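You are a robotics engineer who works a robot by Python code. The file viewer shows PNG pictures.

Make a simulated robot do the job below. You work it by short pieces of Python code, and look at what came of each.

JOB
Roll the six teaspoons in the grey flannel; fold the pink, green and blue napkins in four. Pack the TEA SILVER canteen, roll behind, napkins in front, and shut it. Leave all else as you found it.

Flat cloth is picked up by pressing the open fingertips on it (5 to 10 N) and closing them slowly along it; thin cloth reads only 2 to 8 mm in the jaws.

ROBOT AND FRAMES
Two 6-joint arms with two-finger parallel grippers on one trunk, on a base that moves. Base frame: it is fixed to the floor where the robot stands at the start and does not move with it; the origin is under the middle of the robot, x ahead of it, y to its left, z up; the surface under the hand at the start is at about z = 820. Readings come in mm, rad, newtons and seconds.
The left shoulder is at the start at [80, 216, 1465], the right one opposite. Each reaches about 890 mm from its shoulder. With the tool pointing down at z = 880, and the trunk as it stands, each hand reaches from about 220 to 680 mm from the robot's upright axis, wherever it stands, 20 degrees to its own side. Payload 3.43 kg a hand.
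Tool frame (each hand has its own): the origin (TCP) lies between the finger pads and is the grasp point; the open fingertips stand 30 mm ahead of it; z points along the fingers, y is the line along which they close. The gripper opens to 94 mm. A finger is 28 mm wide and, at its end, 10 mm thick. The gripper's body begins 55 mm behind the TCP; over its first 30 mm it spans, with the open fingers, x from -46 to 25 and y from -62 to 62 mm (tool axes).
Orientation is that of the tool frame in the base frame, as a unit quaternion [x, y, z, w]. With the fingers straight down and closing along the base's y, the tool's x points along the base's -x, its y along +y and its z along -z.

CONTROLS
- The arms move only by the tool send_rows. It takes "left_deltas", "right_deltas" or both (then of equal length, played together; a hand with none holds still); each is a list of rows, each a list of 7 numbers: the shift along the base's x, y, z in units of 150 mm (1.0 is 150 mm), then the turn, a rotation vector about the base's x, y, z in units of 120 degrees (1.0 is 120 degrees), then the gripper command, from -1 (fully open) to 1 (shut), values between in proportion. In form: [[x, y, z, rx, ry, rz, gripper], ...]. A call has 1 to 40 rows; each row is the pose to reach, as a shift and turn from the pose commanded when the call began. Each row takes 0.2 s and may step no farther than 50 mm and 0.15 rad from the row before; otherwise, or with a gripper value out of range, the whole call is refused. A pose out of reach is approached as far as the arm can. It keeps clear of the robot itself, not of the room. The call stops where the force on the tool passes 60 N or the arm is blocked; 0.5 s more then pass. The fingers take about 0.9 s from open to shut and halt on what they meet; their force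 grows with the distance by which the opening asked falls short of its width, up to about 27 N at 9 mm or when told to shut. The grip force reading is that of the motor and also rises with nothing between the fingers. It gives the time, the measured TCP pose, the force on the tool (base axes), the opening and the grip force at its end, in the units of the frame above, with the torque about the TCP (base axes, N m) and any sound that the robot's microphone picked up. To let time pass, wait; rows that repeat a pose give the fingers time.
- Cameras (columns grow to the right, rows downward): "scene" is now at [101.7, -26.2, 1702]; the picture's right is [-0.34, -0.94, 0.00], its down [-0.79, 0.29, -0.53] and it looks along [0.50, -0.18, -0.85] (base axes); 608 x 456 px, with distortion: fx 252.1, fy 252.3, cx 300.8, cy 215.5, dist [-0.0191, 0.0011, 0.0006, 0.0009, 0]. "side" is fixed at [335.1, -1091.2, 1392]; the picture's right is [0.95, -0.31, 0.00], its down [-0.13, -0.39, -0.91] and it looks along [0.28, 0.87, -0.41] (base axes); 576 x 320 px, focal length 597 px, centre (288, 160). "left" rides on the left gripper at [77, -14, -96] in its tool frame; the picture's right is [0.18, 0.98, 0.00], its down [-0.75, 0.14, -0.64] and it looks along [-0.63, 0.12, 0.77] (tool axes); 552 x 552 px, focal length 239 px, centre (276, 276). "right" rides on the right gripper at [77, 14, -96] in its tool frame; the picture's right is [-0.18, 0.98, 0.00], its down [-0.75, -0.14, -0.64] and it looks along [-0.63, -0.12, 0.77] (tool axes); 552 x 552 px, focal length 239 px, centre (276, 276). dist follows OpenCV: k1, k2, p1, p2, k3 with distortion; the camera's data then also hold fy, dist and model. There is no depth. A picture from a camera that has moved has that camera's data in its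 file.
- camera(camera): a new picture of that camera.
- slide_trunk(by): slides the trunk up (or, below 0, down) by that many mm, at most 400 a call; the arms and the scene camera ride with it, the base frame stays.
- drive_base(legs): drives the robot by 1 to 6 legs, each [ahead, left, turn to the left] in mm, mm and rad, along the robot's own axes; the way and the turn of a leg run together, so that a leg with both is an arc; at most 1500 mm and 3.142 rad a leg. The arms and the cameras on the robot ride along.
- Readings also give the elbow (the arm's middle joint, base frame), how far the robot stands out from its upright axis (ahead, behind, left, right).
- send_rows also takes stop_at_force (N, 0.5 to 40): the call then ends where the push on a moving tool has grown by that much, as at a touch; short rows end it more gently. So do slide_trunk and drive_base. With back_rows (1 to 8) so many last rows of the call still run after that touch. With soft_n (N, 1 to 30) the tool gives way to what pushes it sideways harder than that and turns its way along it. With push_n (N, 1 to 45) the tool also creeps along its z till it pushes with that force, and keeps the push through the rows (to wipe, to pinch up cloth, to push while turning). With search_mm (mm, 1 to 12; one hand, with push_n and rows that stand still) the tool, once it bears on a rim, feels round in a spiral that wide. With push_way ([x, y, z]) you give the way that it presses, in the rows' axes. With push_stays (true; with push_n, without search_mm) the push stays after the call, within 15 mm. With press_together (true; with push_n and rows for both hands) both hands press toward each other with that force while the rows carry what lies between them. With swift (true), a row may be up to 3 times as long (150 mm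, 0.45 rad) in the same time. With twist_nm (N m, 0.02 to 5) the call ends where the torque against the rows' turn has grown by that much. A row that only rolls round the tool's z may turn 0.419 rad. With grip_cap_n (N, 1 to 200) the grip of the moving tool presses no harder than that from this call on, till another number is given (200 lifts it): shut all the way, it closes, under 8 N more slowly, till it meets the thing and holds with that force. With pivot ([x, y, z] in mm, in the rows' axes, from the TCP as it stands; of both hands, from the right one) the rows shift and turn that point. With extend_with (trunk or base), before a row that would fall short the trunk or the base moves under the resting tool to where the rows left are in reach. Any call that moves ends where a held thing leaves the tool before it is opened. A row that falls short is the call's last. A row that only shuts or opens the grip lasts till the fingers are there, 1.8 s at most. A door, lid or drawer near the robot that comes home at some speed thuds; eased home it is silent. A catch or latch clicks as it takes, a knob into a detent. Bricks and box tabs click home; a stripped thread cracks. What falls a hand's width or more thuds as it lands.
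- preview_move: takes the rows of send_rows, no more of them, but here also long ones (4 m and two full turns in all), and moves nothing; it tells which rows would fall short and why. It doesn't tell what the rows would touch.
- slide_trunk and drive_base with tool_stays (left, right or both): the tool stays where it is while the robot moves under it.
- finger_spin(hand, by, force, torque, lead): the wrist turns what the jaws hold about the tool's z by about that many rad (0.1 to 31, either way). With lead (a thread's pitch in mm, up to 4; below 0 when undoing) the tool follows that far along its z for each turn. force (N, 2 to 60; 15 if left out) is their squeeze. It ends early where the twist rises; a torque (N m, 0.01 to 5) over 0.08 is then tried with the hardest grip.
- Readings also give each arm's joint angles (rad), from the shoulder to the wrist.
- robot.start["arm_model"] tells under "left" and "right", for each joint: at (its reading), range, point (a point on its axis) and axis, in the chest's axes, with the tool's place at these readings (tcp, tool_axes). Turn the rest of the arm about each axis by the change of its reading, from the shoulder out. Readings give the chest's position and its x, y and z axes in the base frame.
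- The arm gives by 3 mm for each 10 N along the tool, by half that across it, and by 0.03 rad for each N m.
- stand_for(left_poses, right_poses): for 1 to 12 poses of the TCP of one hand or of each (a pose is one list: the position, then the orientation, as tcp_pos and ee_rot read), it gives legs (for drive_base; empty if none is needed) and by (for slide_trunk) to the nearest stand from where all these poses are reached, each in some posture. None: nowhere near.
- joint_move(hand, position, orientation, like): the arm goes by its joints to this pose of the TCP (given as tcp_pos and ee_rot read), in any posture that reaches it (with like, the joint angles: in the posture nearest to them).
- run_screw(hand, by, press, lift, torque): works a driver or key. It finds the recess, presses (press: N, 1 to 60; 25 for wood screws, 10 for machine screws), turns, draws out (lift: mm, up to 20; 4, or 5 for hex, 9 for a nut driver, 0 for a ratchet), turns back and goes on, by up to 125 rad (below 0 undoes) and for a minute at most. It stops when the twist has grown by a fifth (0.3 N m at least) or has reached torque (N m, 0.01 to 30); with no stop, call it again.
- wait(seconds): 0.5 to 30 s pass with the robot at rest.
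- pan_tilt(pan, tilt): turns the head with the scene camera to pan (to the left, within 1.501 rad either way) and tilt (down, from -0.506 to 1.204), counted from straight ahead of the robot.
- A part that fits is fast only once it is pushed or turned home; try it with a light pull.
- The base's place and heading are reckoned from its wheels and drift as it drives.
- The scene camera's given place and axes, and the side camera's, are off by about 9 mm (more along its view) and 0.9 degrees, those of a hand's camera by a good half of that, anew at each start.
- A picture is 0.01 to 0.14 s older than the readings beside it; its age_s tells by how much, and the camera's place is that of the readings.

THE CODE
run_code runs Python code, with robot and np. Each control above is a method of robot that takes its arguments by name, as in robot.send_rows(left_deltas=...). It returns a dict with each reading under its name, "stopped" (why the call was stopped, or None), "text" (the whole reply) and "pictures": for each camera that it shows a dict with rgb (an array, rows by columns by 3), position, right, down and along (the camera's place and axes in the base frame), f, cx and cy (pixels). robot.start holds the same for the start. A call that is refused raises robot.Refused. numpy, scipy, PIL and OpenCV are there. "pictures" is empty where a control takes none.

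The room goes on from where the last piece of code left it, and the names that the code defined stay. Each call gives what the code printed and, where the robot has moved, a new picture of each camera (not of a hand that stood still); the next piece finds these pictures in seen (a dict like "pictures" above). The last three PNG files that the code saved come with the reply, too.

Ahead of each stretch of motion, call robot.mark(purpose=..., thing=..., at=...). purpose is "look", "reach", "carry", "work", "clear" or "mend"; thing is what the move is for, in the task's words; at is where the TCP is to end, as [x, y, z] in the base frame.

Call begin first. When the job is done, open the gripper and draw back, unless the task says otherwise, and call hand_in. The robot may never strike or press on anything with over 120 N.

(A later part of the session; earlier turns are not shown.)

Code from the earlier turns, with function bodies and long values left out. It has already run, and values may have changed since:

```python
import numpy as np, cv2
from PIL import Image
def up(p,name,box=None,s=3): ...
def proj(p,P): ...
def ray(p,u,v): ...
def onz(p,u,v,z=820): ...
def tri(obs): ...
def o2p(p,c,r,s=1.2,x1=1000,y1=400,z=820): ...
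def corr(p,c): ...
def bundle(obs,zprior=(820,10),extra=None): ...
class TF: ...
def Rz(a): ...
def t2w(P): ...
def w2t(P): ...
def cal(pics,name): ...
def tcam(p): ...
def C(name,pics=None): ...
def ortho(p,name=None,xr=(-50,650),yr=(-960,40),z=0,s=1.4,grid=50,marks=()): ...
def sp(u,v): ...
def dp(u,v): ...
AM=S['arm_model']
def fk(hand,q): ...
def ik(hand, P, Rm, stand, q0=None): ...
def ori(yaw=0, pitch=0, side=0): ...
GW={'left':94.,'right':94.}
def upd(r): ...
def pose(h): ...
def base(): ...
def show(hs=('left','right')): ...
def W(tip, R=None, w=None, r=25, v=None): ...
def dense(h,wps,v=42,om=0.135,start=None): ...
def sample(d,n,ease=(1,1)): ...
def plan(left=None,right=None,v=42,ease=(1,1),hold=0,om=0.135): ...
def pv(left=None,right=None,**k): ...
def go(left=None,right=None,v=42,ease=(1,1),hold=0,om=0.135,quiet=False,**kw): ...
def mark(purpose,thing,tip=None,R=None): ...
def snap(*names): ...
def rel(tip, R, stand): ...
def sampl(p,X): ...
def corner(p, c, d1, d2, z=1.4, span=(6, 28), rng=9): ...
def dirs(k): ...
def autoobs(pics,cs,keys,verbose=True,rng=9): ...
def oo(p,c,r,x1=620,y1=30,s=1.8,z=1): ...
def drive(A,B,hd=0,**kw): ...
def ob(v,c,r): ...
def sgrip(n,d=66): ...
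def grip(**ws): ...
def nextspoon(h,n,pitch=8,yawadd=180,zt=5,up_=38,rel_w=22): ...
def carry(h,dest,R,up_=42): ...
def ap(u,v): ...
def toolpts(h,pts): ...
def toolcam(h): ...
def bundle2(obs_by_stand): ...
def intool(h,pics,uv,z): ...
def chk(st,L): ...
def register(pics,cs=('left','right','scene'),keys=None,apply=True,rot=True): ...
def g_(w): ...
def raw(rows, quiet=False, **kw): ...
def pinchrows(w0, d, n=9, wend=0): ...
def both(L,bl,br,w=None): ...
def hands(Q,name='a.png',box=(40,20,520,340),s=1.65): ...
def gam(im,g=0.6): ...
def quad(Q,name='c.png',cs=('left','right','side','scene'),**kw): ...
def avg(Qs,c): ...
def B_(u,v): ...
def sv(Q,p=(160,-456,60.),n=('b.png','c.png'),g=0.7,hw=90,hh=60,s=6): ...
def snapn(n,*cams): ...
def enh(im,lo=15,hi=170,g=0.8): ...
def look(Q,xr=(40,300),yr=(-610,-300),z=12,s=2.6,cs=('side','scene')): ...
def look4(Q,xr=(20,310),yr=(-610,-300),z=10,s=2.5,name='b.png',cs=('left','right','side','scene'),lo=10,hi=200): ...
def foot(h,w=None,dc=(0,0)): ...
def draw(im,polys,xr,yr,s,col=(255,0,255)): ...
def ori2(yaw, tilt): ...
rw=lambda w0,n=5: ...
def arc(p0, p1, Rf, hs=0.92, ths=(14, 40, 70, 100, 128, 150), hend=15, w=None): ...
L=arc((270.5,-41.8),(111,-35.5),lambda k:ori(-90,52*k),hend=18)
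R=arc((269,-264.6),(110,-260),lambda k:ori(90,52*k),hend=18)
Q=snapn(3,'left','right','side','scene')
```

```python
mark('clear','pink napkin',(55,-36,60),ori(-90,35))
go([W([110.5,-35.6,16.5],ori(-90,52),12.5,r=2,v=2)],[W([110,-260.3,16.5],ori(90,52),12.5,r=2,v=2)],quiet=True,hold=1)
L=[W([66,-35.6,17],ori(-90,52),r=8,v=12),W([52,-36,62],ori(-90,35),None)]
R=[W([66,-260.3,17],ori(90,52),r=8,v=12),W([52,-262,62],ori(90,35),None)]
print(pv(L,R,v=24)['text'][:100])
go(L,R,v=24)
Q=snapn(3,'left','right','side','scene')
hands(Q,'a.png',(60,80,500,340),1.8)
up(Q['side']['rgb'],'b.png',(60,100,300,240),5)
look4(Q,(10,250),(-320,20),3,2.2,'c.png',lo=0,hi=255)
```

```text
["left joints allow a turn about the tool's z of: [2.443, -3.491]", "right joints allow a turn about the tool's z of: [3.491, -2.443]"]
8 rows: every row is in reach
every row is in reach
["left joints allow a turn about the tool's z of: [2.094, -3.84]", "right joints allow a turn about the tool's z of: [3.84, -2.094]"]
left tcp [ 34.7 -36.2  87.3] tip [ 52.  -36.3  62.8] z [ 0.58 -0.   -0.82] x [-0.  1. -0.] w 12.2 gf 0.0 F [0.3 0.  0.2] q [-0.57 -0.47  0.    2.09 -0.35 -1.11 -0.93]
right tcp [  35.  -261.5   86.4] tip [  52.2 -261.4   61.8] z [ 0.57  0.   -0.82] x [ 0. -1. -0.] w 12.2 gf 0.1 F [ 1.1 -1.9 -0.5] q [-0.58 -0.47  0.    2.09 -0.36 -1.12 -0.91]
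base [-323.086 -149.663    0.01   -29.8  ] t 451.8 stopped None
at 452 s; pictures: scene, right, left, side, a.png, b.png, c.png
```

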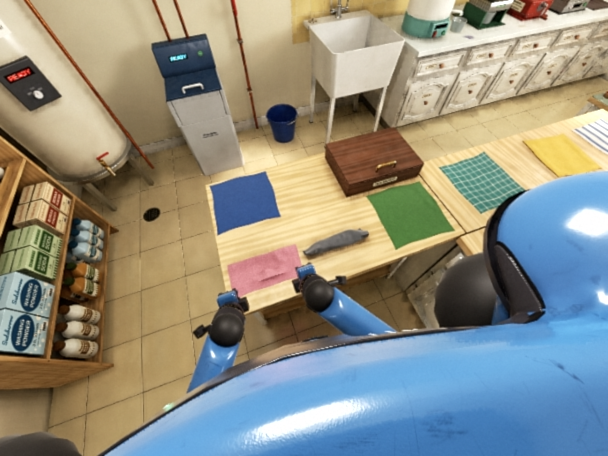

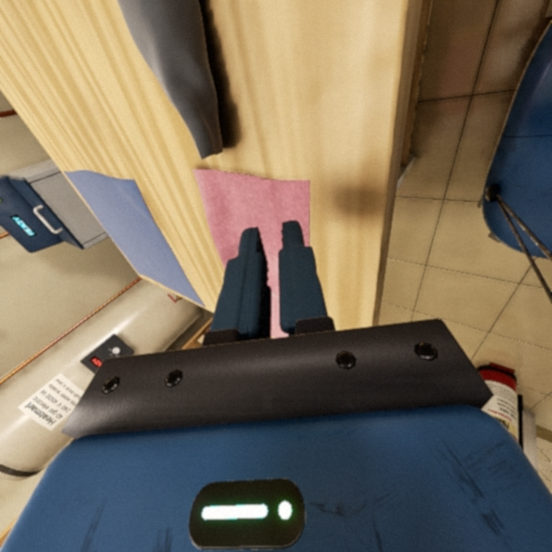

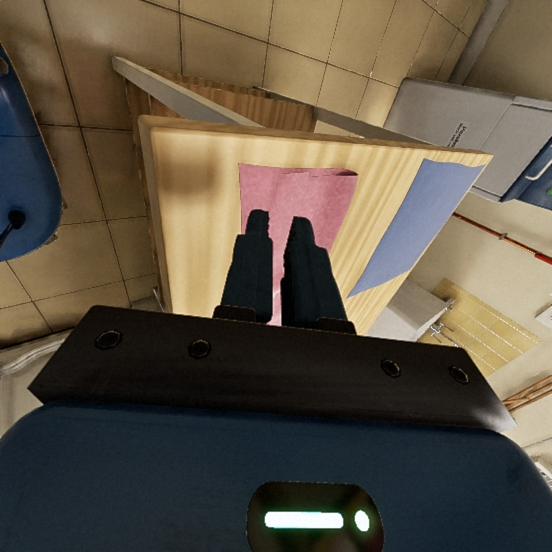

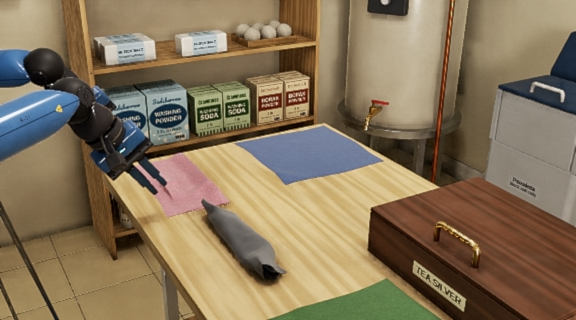

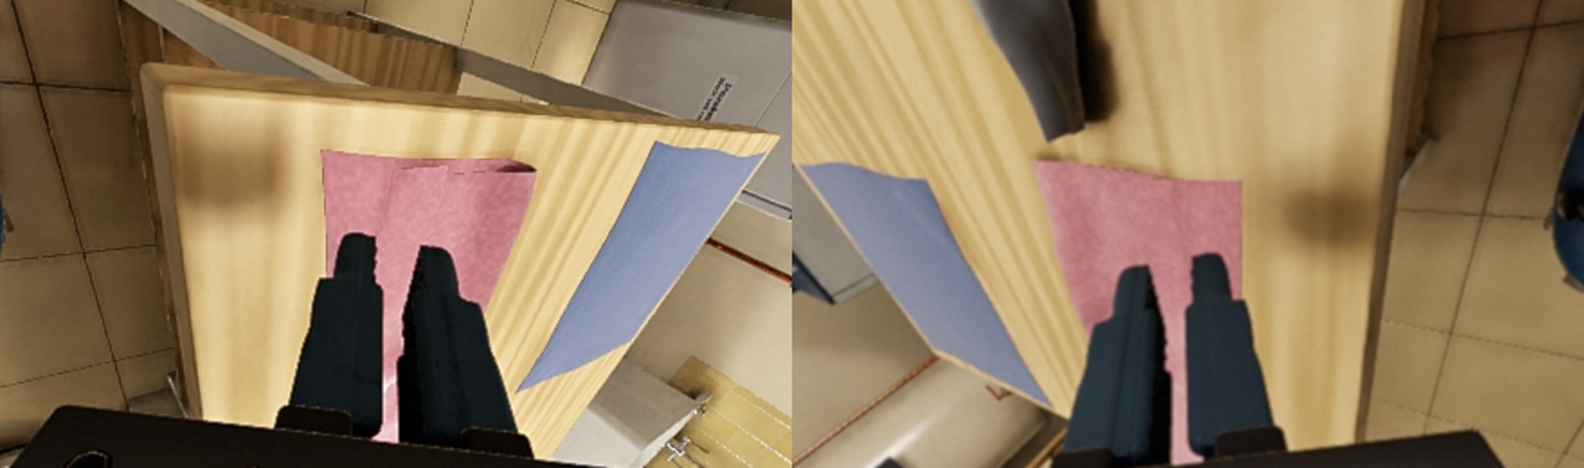

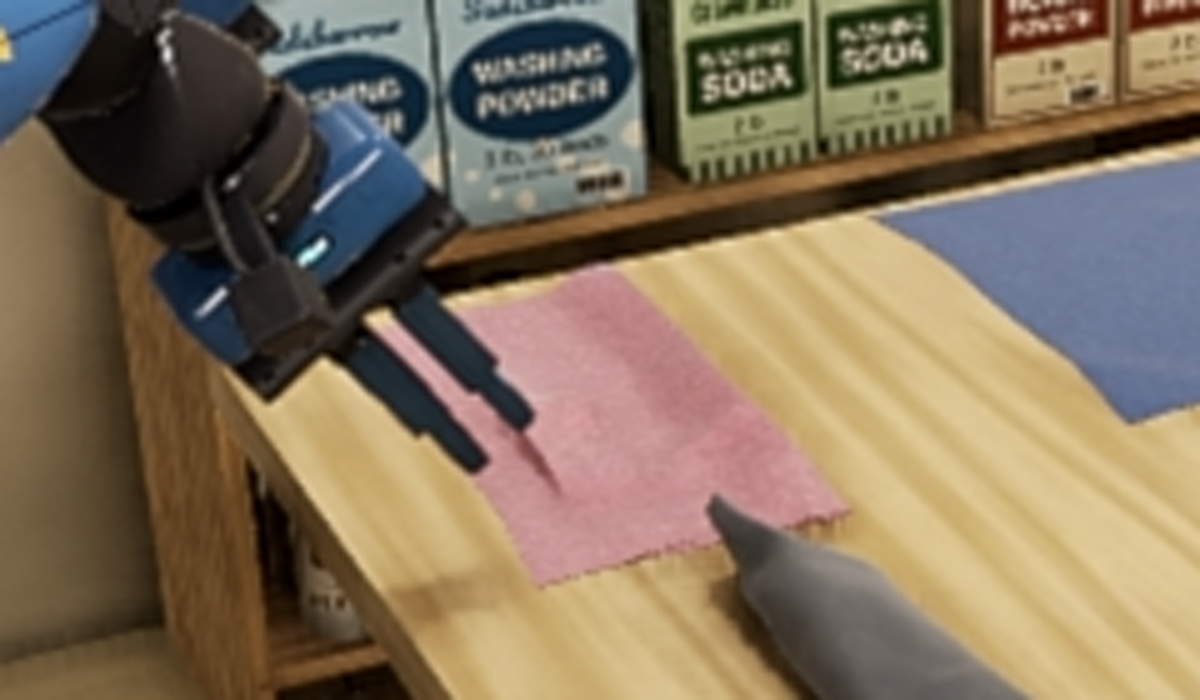

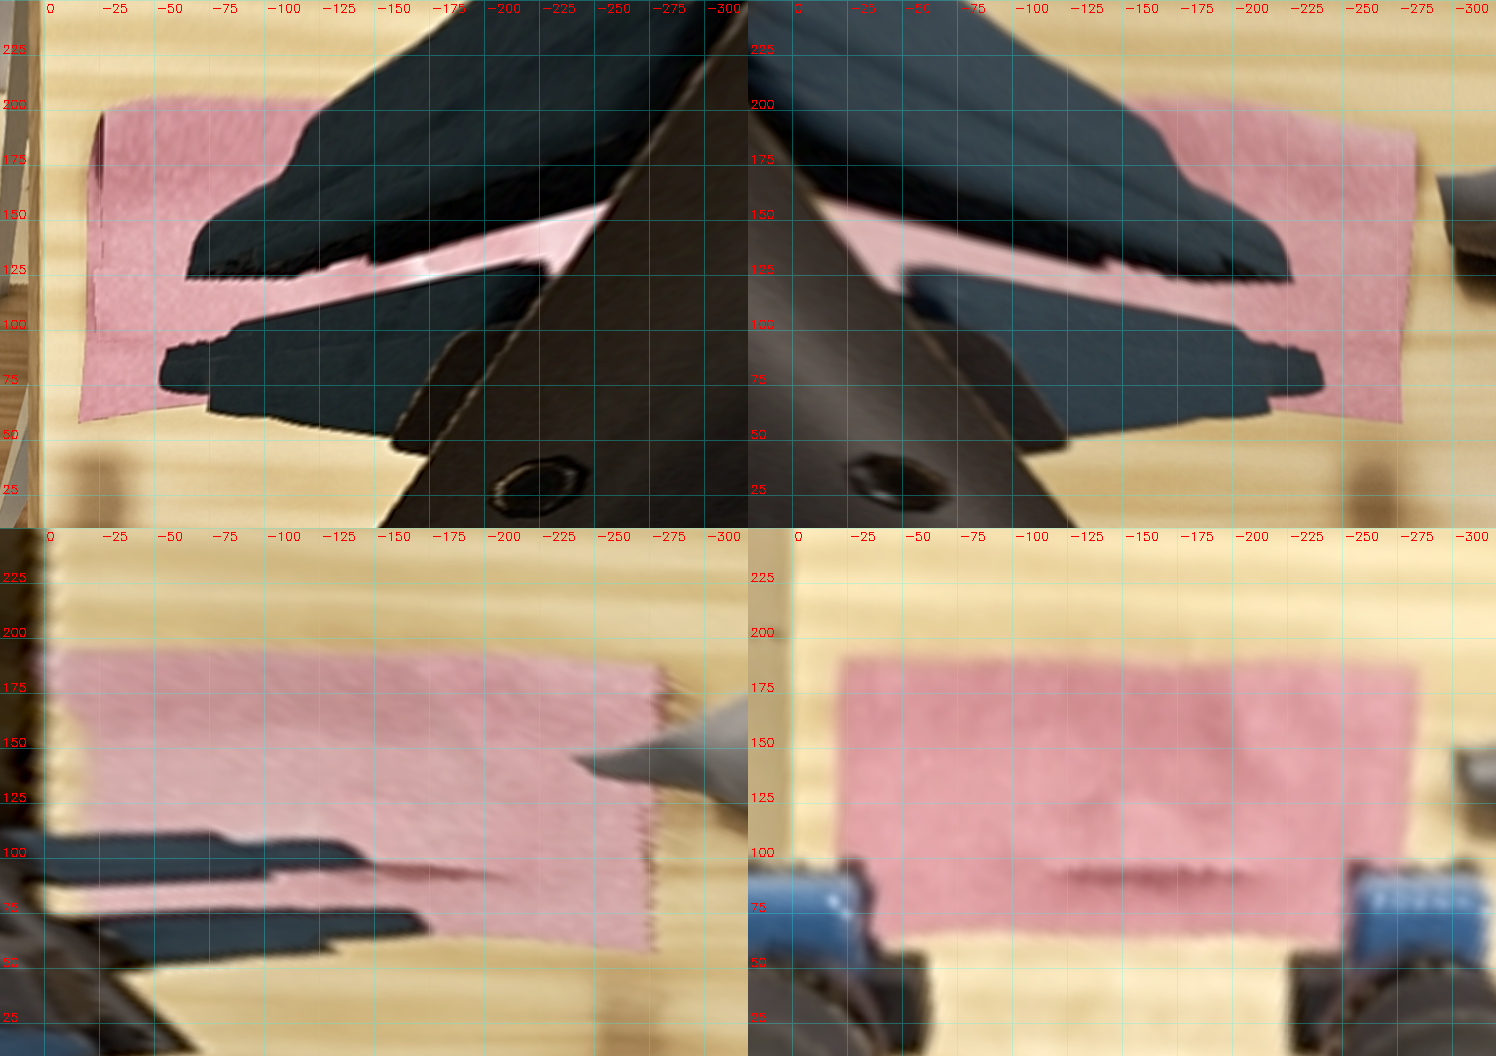

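```python
Q=snapn(10,'left','right','side','scene')
def pk(img,box,s,lo,hi):
    g=img[box[1]:box[3],box[0]:box[2]].astype(float)
    g=cv2.resize(g,None,fx=s,fy=s,interpolation=cv2.INTER_CUBIC)
    return np.clip((g-lo)/(hi-lo)*255,0,255).astype(np.uint8)
Image.fromarray(np.vstack([pk(Q['left']['rgb'],(225,150,375,240),9,90,240),pk(Q['right']['rgb'],(180,155,330,245),9,90,240)])).save('a.png')
im=[ortho(C(c,Q),None,(40,210),(-300,0),4,4,25) for c in('scene','side')]
Image.fromarray(np.vstack([enh(i,120,235) for i in im])).save('b.png')
```

```text
at 452 s; pictures: a.png, b.png
```

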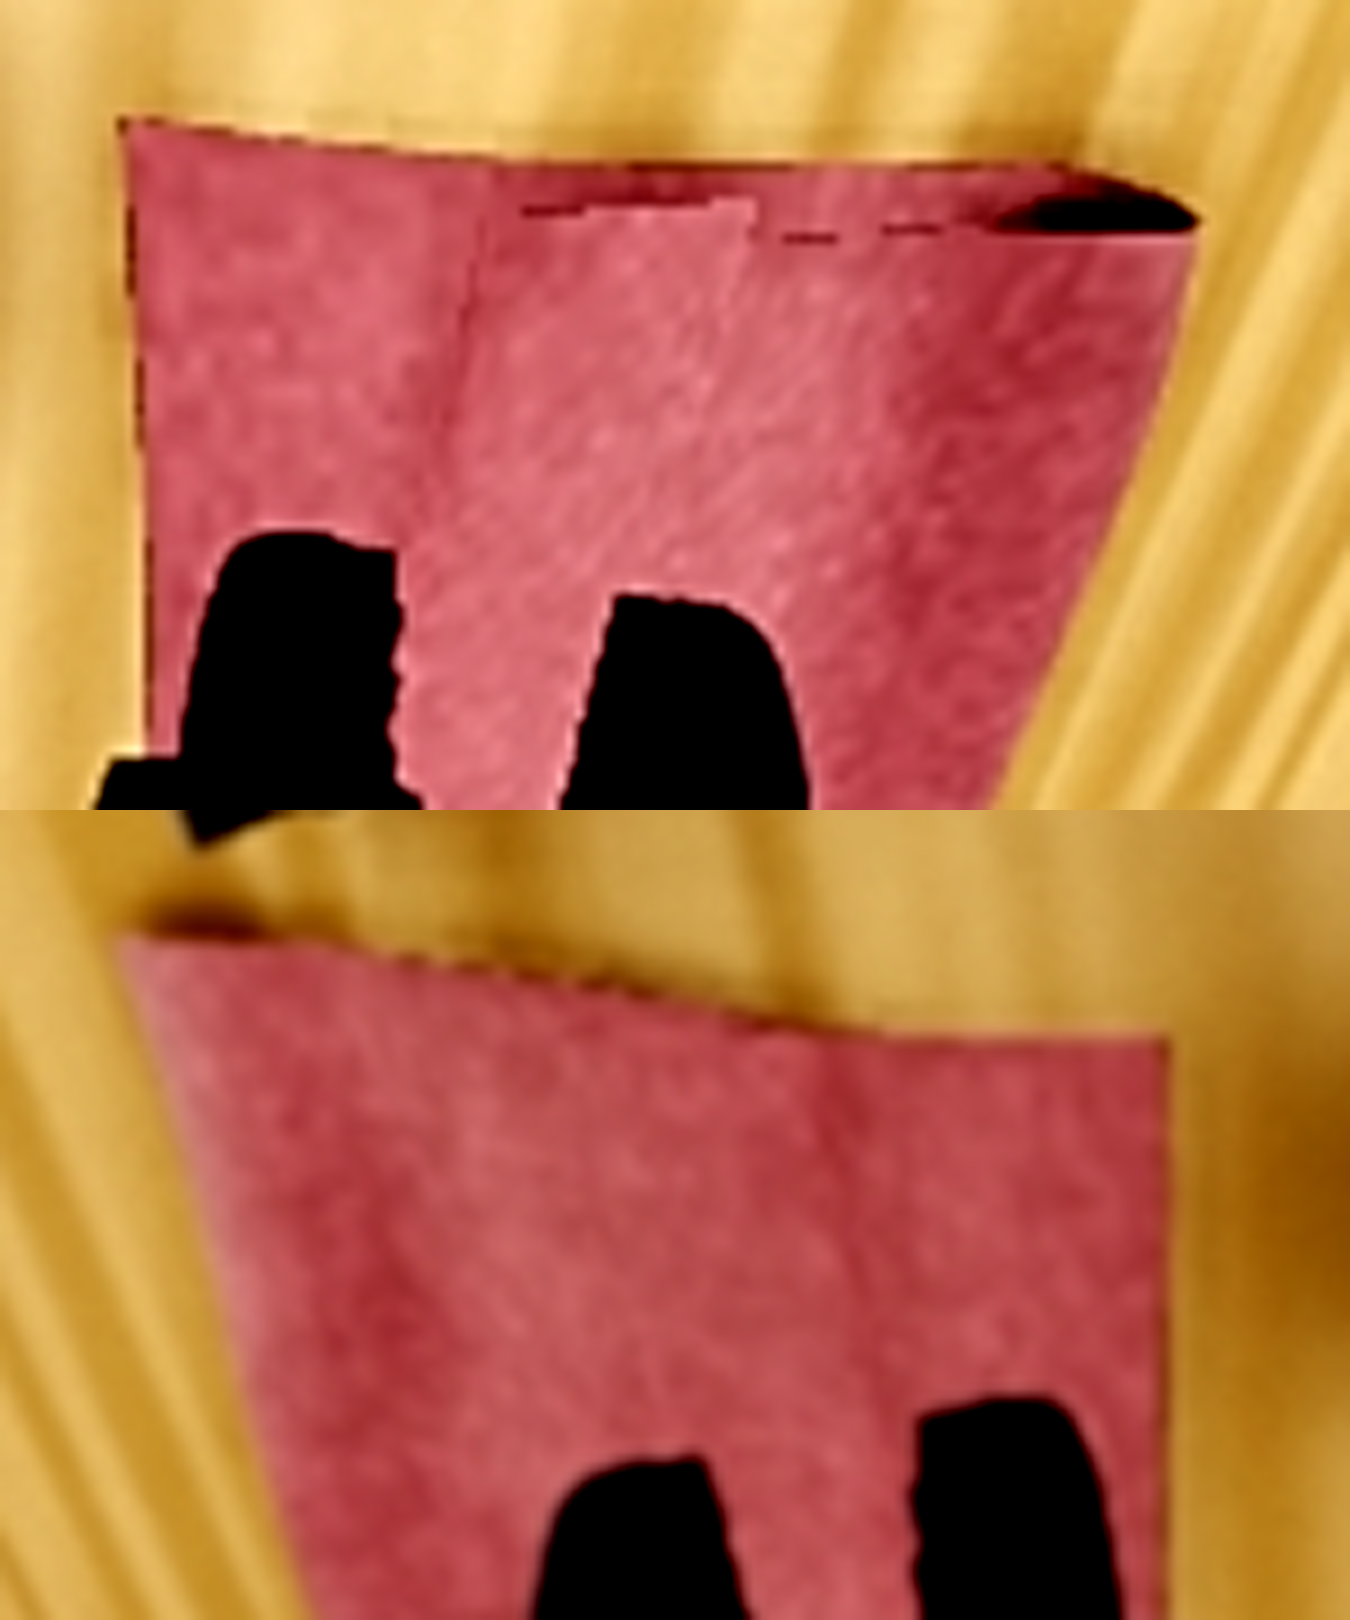

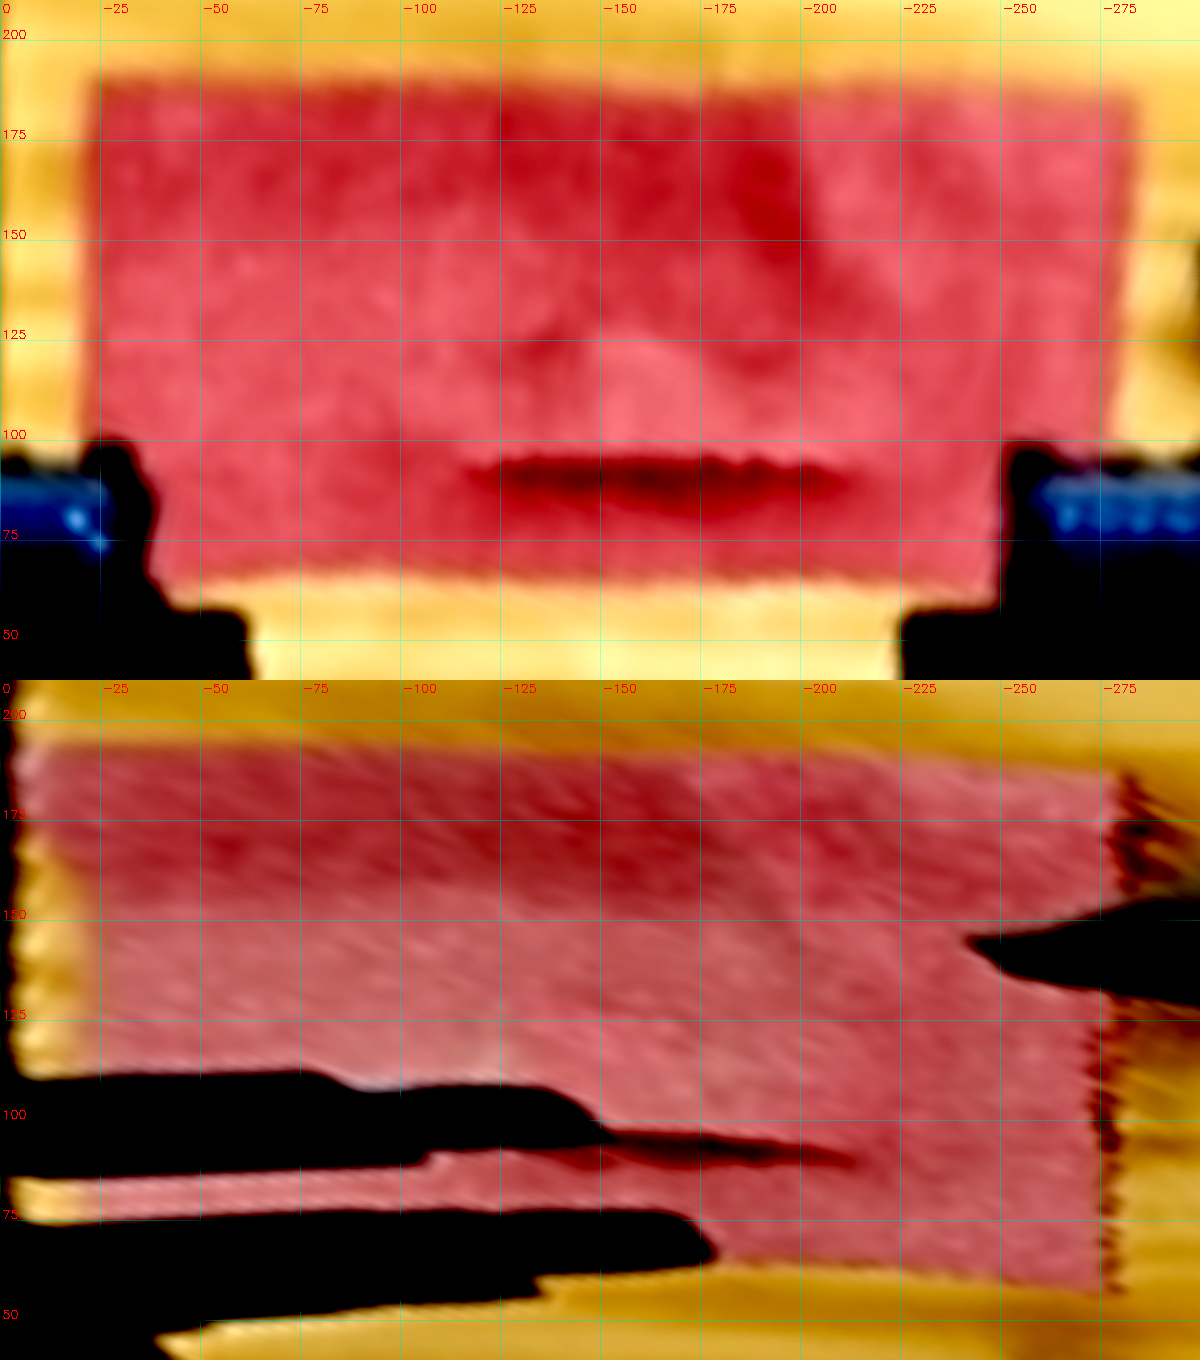

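```python
for d in (140,126,116,108,100):
    for lean in (0,4):
        L=[W([160,-150+d/2,60],ori(-90,0,-lean),42),W([160,-150+d/2,5],ori(-90,0,-lean),42)]
        R=[W([160,-150-d/2,60],ori(90,0,lean),42),W([160,-150-d/2,5],ori(90,0,lean),42)]
        rows,info=plan(L,R);r=robot.preview_move(**rows);print(d,lean,r['text'][:260].replace('\n',' | '))
```

```text
140 0 every row is in reach
140 4 every row is in reach
126 0 every row is in reach
126 4 every row is in reach
116 0 every row is in reach
116 4 every row is in reach
108 0 every row is in reach
108 4 every row is in reach
100 0 every row is in reach
100 4 every row is in reach
at 452 s; pictures: scene, side
```

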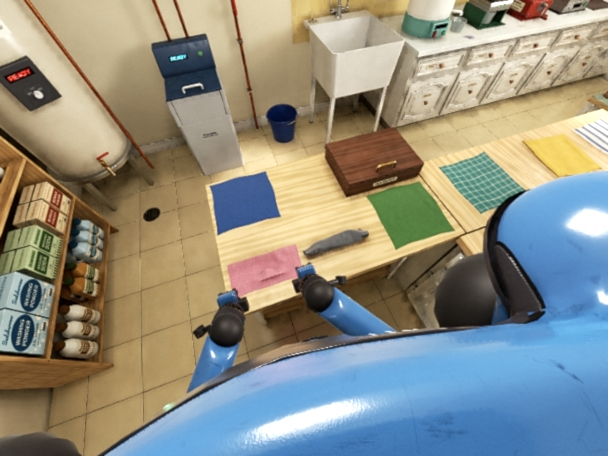

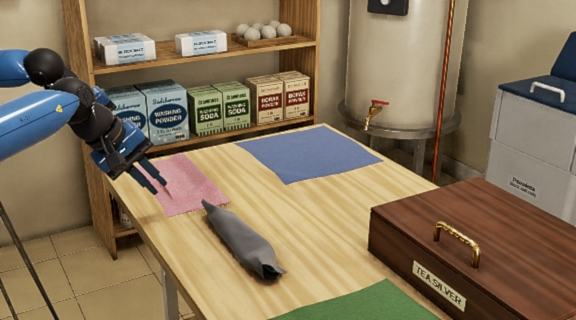

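```python
for d in (92,84,70,40):
    L=[W([160,-150+d/2,60],ori(-90),42),W([160,-150+d/2,5],ori(-90),42)]
    R=[W([160,-150-d/2,60],ori(90),42),W([160,-150-d/2,5],ori(90),42)]
    rows,info=plan(L,R);r=robot.preview_move(**rows);print(d,r['text'][:400].replace('\n',' | '))
pc=C('scene',Q);im=cv2.resize(Q['scene']['rgb'][255:365,180:370],None,fx=8,fy=8,interpolation=cv2.INTER_CUBIC)
for h in('left','right'):
    p,R=pose(h)
    for z in(-55,-85,-115,-145,-175,-205):
        P=[p+R@np.array([x,y,z]) for x,y in((-46,-62),(-46,62),(25,62),(25,-62))] if z>=-85 else [p+R@np.array([46*np.cos(t),46*np.sin(t),z]) for t in np.linspace(0,6.28,24)]
        uv=np.array([(np.array(proj(pc,x))+.5-[180,255])*8 for x in P]).astype(np.int32)
        cv2.polylines(im,[uv],True,(255,255,0),1)
Image.fromarray(im).save('a.png')
print(AM['left'].keys(),np.array(AM['left']['point']).round(0),AM['left']['tcp'],AM['left']['range'])
```

```text
92 every row is in reach
84 every row is in reach
70 every row is in reach
40 left hand would fall short: row 5, 6 (row 5: the arm would meet the other arm; short by 15.0 mm and 0.052 rad; another posture of the arm reaches the last pose; with extend_with the robot looks for a place from which the rows are in reach) | right hand would fall short: row 5, 6 (row 5: the arm would meet the other arm; short by 9.0 mm and 0.035 rad; another posture of the arm reaches the last pose;
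dict_keys(['at', 'range', 'point', 'axis', 'slides', 'tcp', 'tool_axes']) [[  80.  216.  102.]
 [  80.  216.    0.]
 [ 142.  209.  -89.]
 [ 317.  192. -275.]
 [ 425.  181. -278.]
 [ 629.  160. -209.]
 [ 629.  160. -279.]] [628.7, 160.5, -414.2] [[-1.8675, 1.8675], [-1.15192, 2.16421], [0.0, 0.0], [0.03491, 2.56563], [-2.86234, 2.86234], [-2.00713, 2.00713], [-3.00197, 3.00197]]
at 452 s; pictures: scene, side, a.png
```

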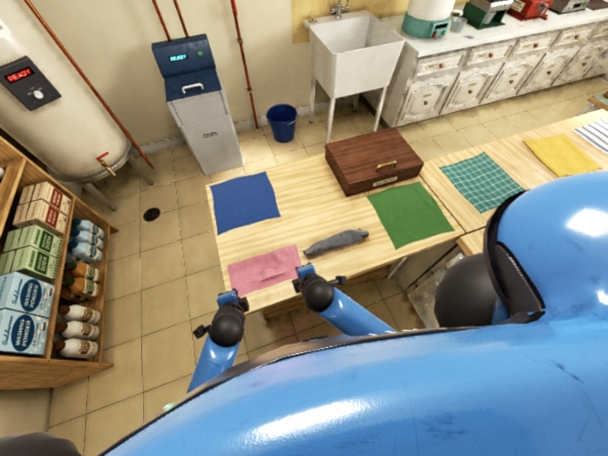

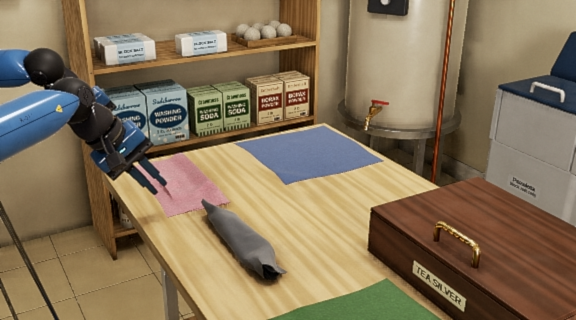

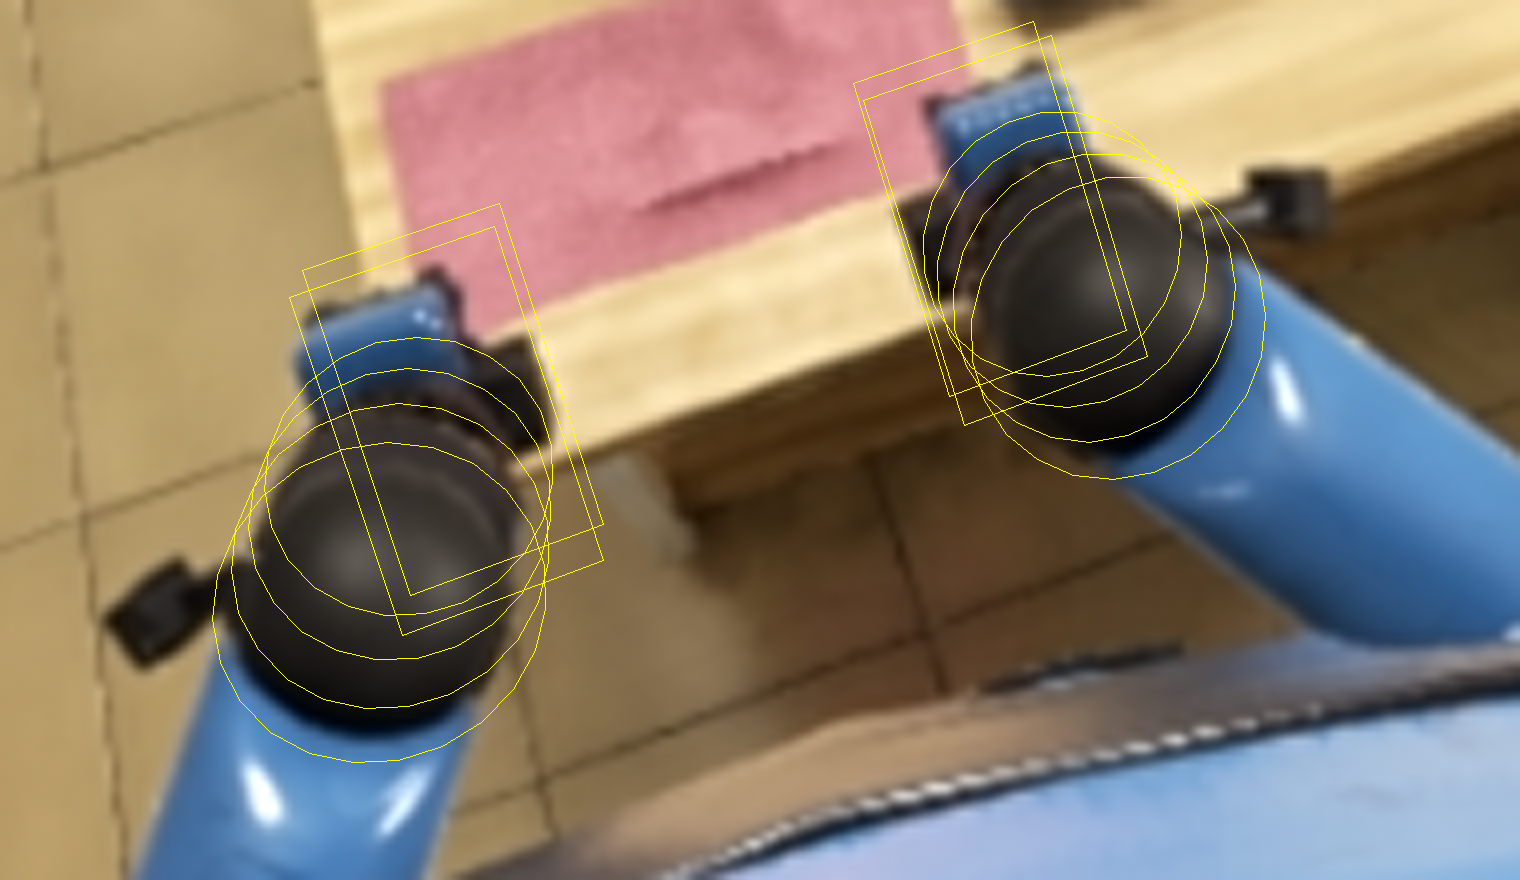

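```python
for st in [(-323,-150,0,-30),(-270,-150,0,-30),(-250,-150,0,-10),(-250,-150,0,-30)]:
    chk(st,[('Lp','left',(161,-40,4),ori(-90)),('Rp','right',(161,-266,4),ori(90)),('Lup','left',(150,-40,105),ori(-90)),('Lfar_up','left',(280,-140,100),ori(-180)),('Rnear_up','right',(54,-140,100),ori(0)),('Lfar','left',(280,-225,4),ori(-180)),('Rnear','right',(54,-225,4),ori(0))])
    chk(st,[('CCW Rfar_up','right',(280,-160,100),ori(180)),('Lnear_up','left',(54,-160,100),ori(0)),('Rfar','right',(280,-75,4),ori(180)),('Lnear','left',(54,-75,4),ori(0)),
            ('f2L','left',(167,-160,135),ori(-90,15)),('f2Lend','left',(60,-160,15),ori(-90,45)),('f2Rend','right',(60,-264,15),ori(90,45))])
```

```text
(-323, -150, 0, -30) Lp:0(j6 -1.61,j4 1.44) Rp:0(j6 -1.61,j4 1.44) Lup:0(j6 -1.93,j4 1.76) Lfar_up:0(j6 -1.66,j4 1.04) Rnear_up:0(j6 -1.94,j4 1.87) Lfar:17(j6 -1.06,j4 0.22) Rnear:0(j6 -1.65,j4 1.73)
(-323, -150, 0, -30) CCW Rfar_up:0(j6 -1.66,j4 1.04) Lnear_up:0(j6 -1.94,j4 1.87) Rfar:17(j6 -1.06,j4 0.22) Lnear:0(j6 -1.65,j4 1.73) f2L:0(j6 -1.77,j4 1.78) f2Lend:0(j6 -1.11,j4 1.69) f2Rend:0(j6 -0.81,j4 1.87)
(-270, -150, 0, -30) Lp:0(j6 -1.64,j4 1.62) Rp:0(j6 -1.65,j4 1.62) Lup:0(j6 -1.96,j4 1.93) Lfar_up:0(j6 -1.78,j4 1.31) Rnear_up:0(j6 -1.96,j4 1.99) Lfar:0(j6 -1.32,j4 0.65) Rnear:0(j6 -1.65,j4 1.85)
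(-270, -150, 0, -30) CCW Rfar_up:0(j6 -1.78,j4 1.31) Lnear_up:0(j6 -1.96,j4 1.99) Rfar:0(j6 -1.32,j4 0.65) Lnear:0(j6 -1.65,j4 1.85) f2L:0(j6 -1.81,j4 1.93) f2Lend:0(j6 -1.23,j4 1.75) f2Rend:0(j6 -0.92,j4 1.92)
(-250, -150, 0, -10) Lp:0(j6 -1.59,j4 1.61) Rp:0(j6 -1.59,j4 1.61) Lup:0(j6 -1.91,j4 1.94) Lfar_up:0(j6 -1.75,j4 1.35) Rnear_up:0(j6 -1.89,j4 1.98) Lfar:0(j6 -1.30,j4 0.68) Rnear:0(j6 -1.58,j4 1.83)
(-250, -150, 0, -10) CCW Rfar_up:0(j6 -1.75,j4 1.35) Lnear_up:0(j6 -1.89,j4 1.98) Rfar:0(j6 -1.30,j4 0.68) Lnear:0(j6 -1.58,j4 1.83) f2L:0(j6 -1.76,j4 1.93) f2Lend:0(j6 -1.24,j4 1.68) f2Rend:0(j6 -0.96,j4 1.86)
(-250, -150, 0, -30) Lp:0(j6 -1.65,j4 1.68) Rp:0(j6 -1.65,j4 1.68) Lup:0(j6 -1.97,j4 1.99) Lfar_up:0(j6 -1.81,j4 1.40) Rnear_up:0(j6 -1.96,j4 2.03) Lfar:0(j6 -1.39,j4 0.81) Rnear:0(j6 -1.64,j4 1.89)
(-250, -150, 0, -30) CCW Rfar_up:0(j6 -1.81,j4 1.40) Lnear_up:0(j6 -1.96,j4 2.03) Rfar:0(j6 -1.39,j4 0.81) Lnear:0(j6 -1.64,j4 1.89) f2L:0(j6 -1.82,j4 1.98) f2Lend:0(j6 -1.29,j4 1.76) f2Rend:0(j6 -1.00,j4 1.93)
at 452 s; pictures: none, as the robot has not moved
```

```python
mark('mend','pink napkin',(161,-39,22),ori(-90))
drive(-262,-150,0)
L=[W([150,-38,50],ori(-90,10),38,r=15),W([161,-39,22],ori(-90),38)]
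R=[W([150,-266,50],ori(90,10),38,r=15),W([159,-267,22],ori(90),38)]
go(L,R,v=26)
Q=snapn(5,'left','right','side','scene')
hands(Q,'a.png',(100,110,460,330),2.2)
look4(Q,(30,230),(-320,20),4,2.4,'c.png',lo=30,hi=240)
```

```text
[]
left tcp [ 98.1 -40.5  86.8] tip [115.4 -40.8  62.3] z [ 0.58 -0.01 -0.82] x [ 0.01  1.   -0.  ] w 12.2 gf 0.0 F [-0.3 -1.1  0.5] q [-0.57 -0.47  0.    2.09 -0.35 -1.11 -0.93]
right tcp [  95.4 -266.    86.2] tip [ 112.6 -266.1   61.6] z [ 0.57 -0.   -0.82] x [-0.01 -1.   -0.  ] w 12.2 gf 0.1 F [ 0.5 -0.7 -1.8] q [-0.58 -0.47  0.    2.09 -0.36 -1.12 -0.91]
base [-259.966 -154.434   -0.007  -29.8  ] t 453.5 stopped None
["left joints allow a turn about the tool's z of: [1.745, -4.189]", "right joints allow a turn about the tool's z of: [4.189, -1.571]"]
left tcp [160.  -39.4  52.5] tip [160.  -39.5  22.5] z [-0. -0. -1.] x [-0.  1. -0.] w 38.5 gf 0.0 F [ 0.4 -0.6 -0.1] q [-0.29 -0.01  0.    1.71  0.   -1.7  -1.27]
right tcp [ 157.7 -267.1   52.5] tip [ 157.8 -267.2   22.5] z [ 0. -0. -1.] x [-0. -1.  0.] w 38.2 gf 0.1 F [-0.5 -0.5  0.6] q [-0.3  -0.01  0.    1.71 -0.   -1.7  -1.28]
base [-260.378 -154.447   -0.005  -29.8  ] t 455.3 stopped None
at 455 s; pictures: scene, right, left, side, a.png, c.png
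```

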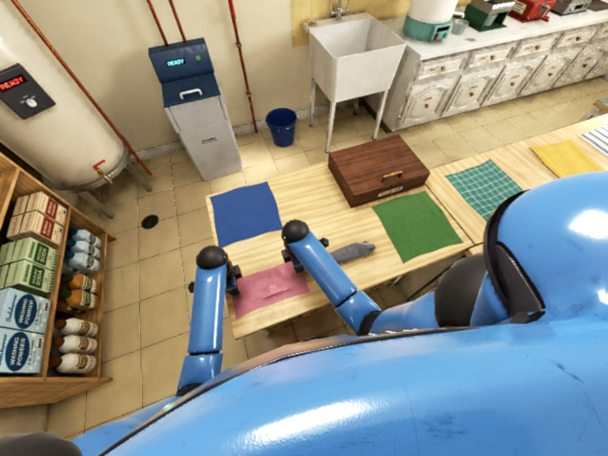

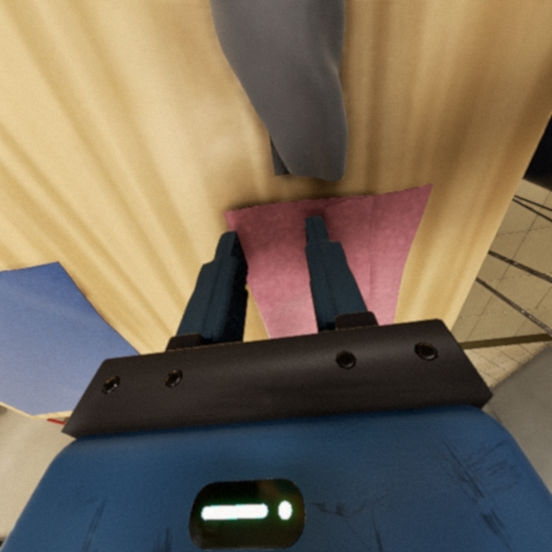

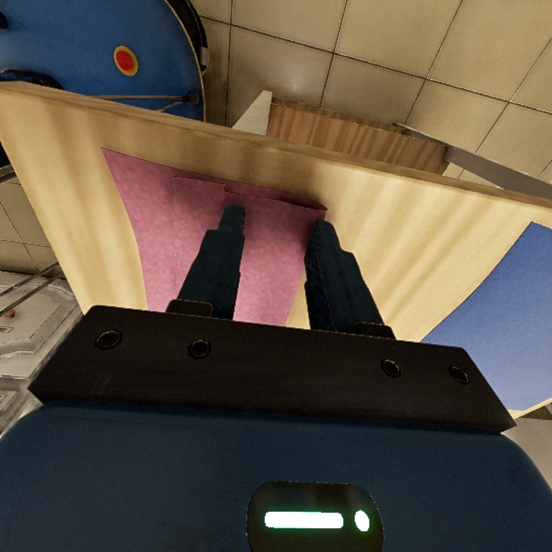

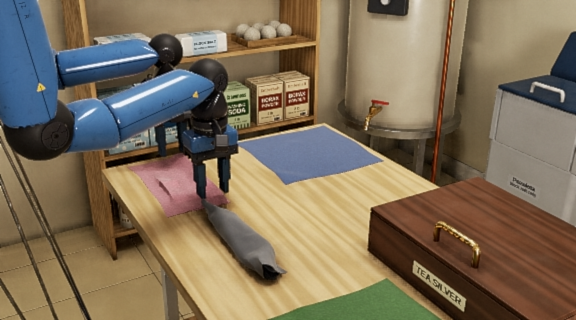

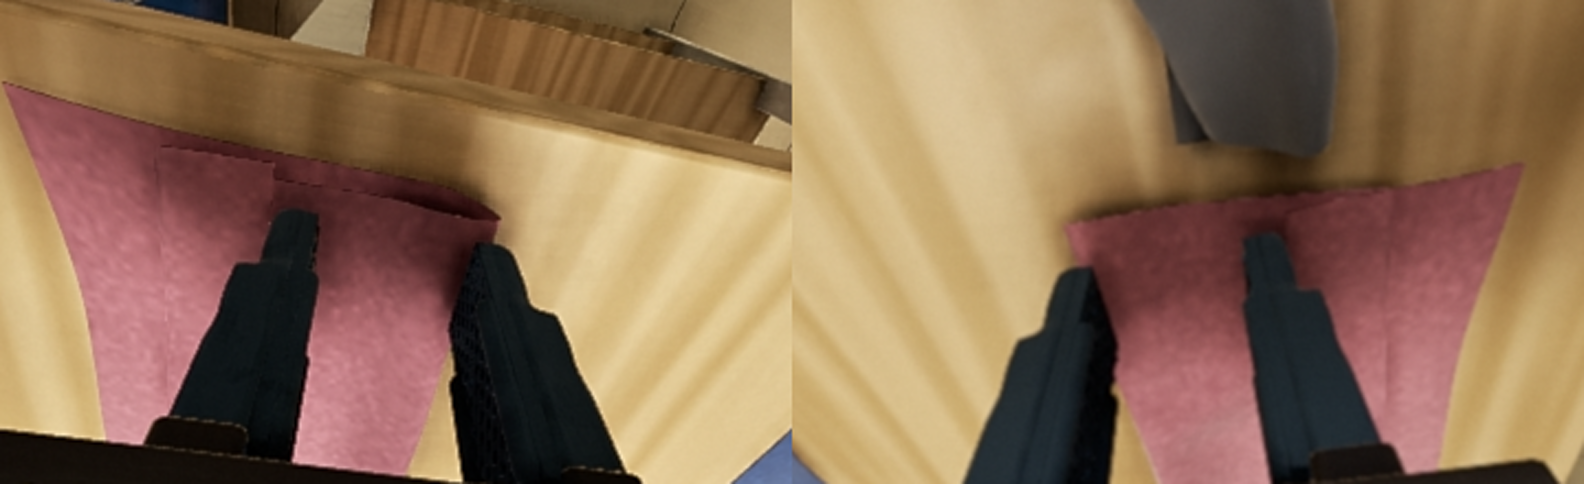

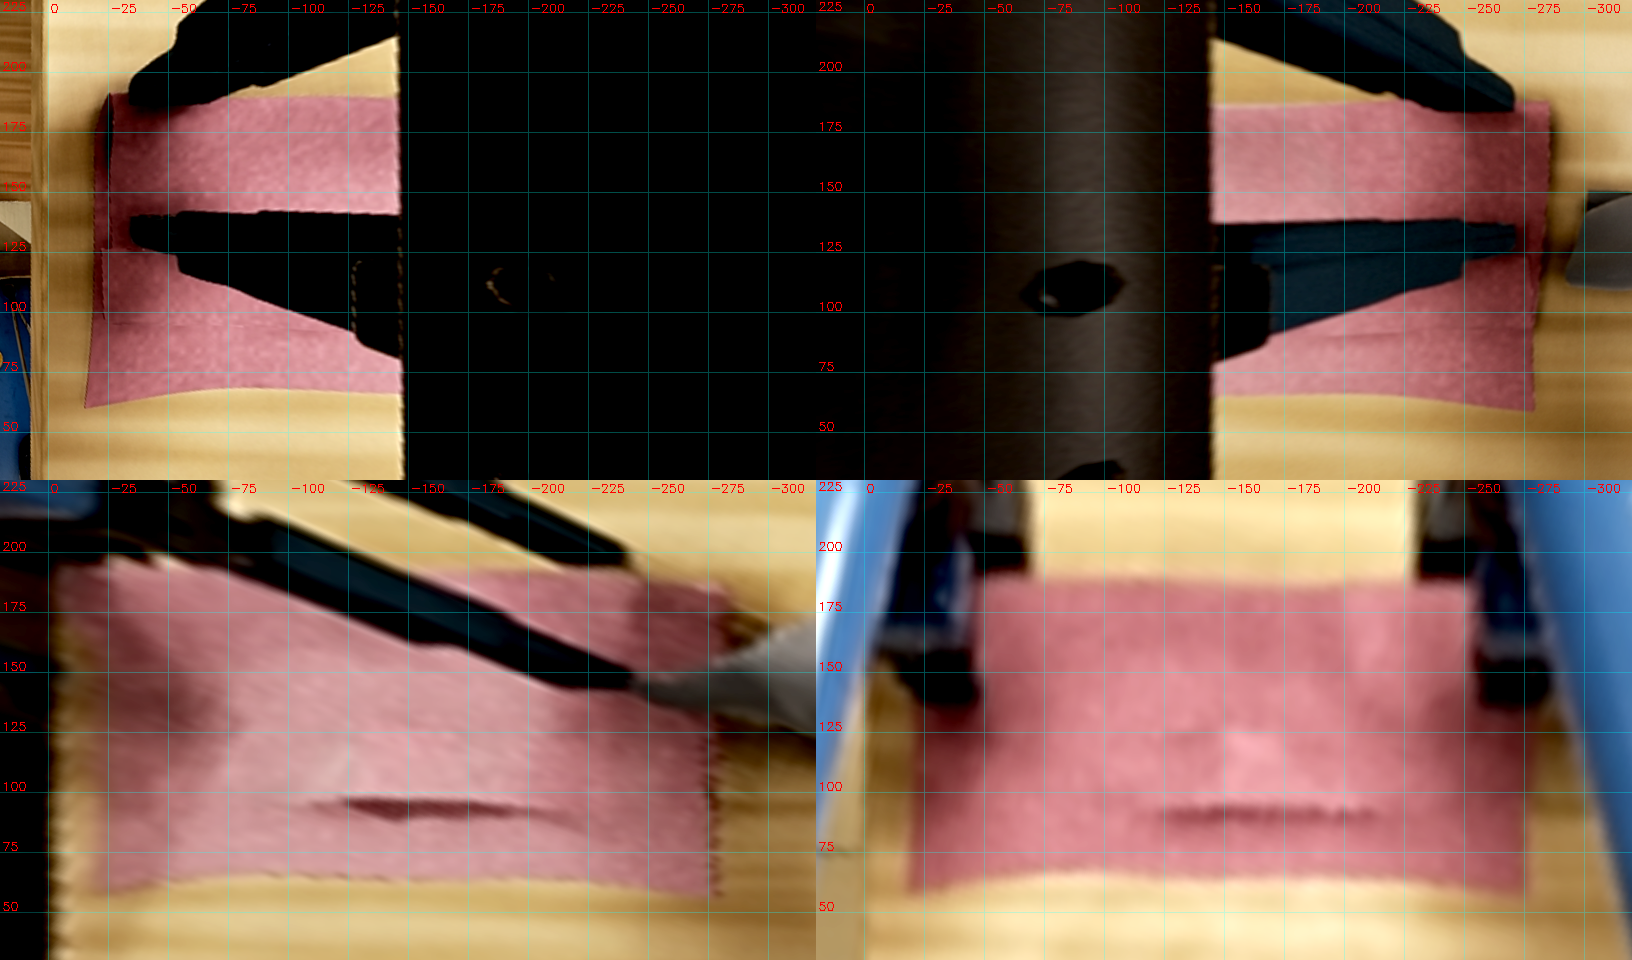

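```python
mark('mend','pink napkin',(160.5,-40,3.6),ori(-90))
go([W([160.3,-40.5,4.8],ori(-90))],[W([157.7,-268,4.8],ori(90))],v=9,quiet=True)
raw({'left':rw(GW['left']),'right':rw(GW['right'])},push_n=8)
Q=snapn(3,'left','right','side');hands(Q,'a.png',(140,120,420,330),2.8)
up(Q['side']['rgb'],'b.png',(90,100,330,240),5)
```

```text
["left joints allow a turn about the tool's z of: [1.745, -4.189]", "right joints allow a turn about the tool's z of: [4.189, -1.571]"]
['left_mean force: [-1.4, -0.5, 7.4]', 'right_mean force: [0.49, 0.08, 6.78]']
left tcp [159.6 -40.5  32.5] tip [159.7 -40.4   2.5] z [ 0.  0. -1.] x [-0.  1.  0.] w 2.1 gf 22.0 F [-1.8 -0.4  6.5] q [-0.29 -0.    0.    1.65 -0.   -1.64 -1.27]
right tcp [ 158.4 -267.5   32.6] tip [ 158.4 -267.4    2.6] z [ 0.  0. -1.] x [ 0. -1. -0.] w 2.1 gf 21.9 F [ 1.4 -0.3  8.2] q [-0.29 -0.    0.    1.64  0.   -1.64 -1.29]
base [-260.476 -154.426   -0.005  -29.9  ] t 459.2 stopped None
at 459 s; pictures: scene, right, left, side, a.png, b.png
```

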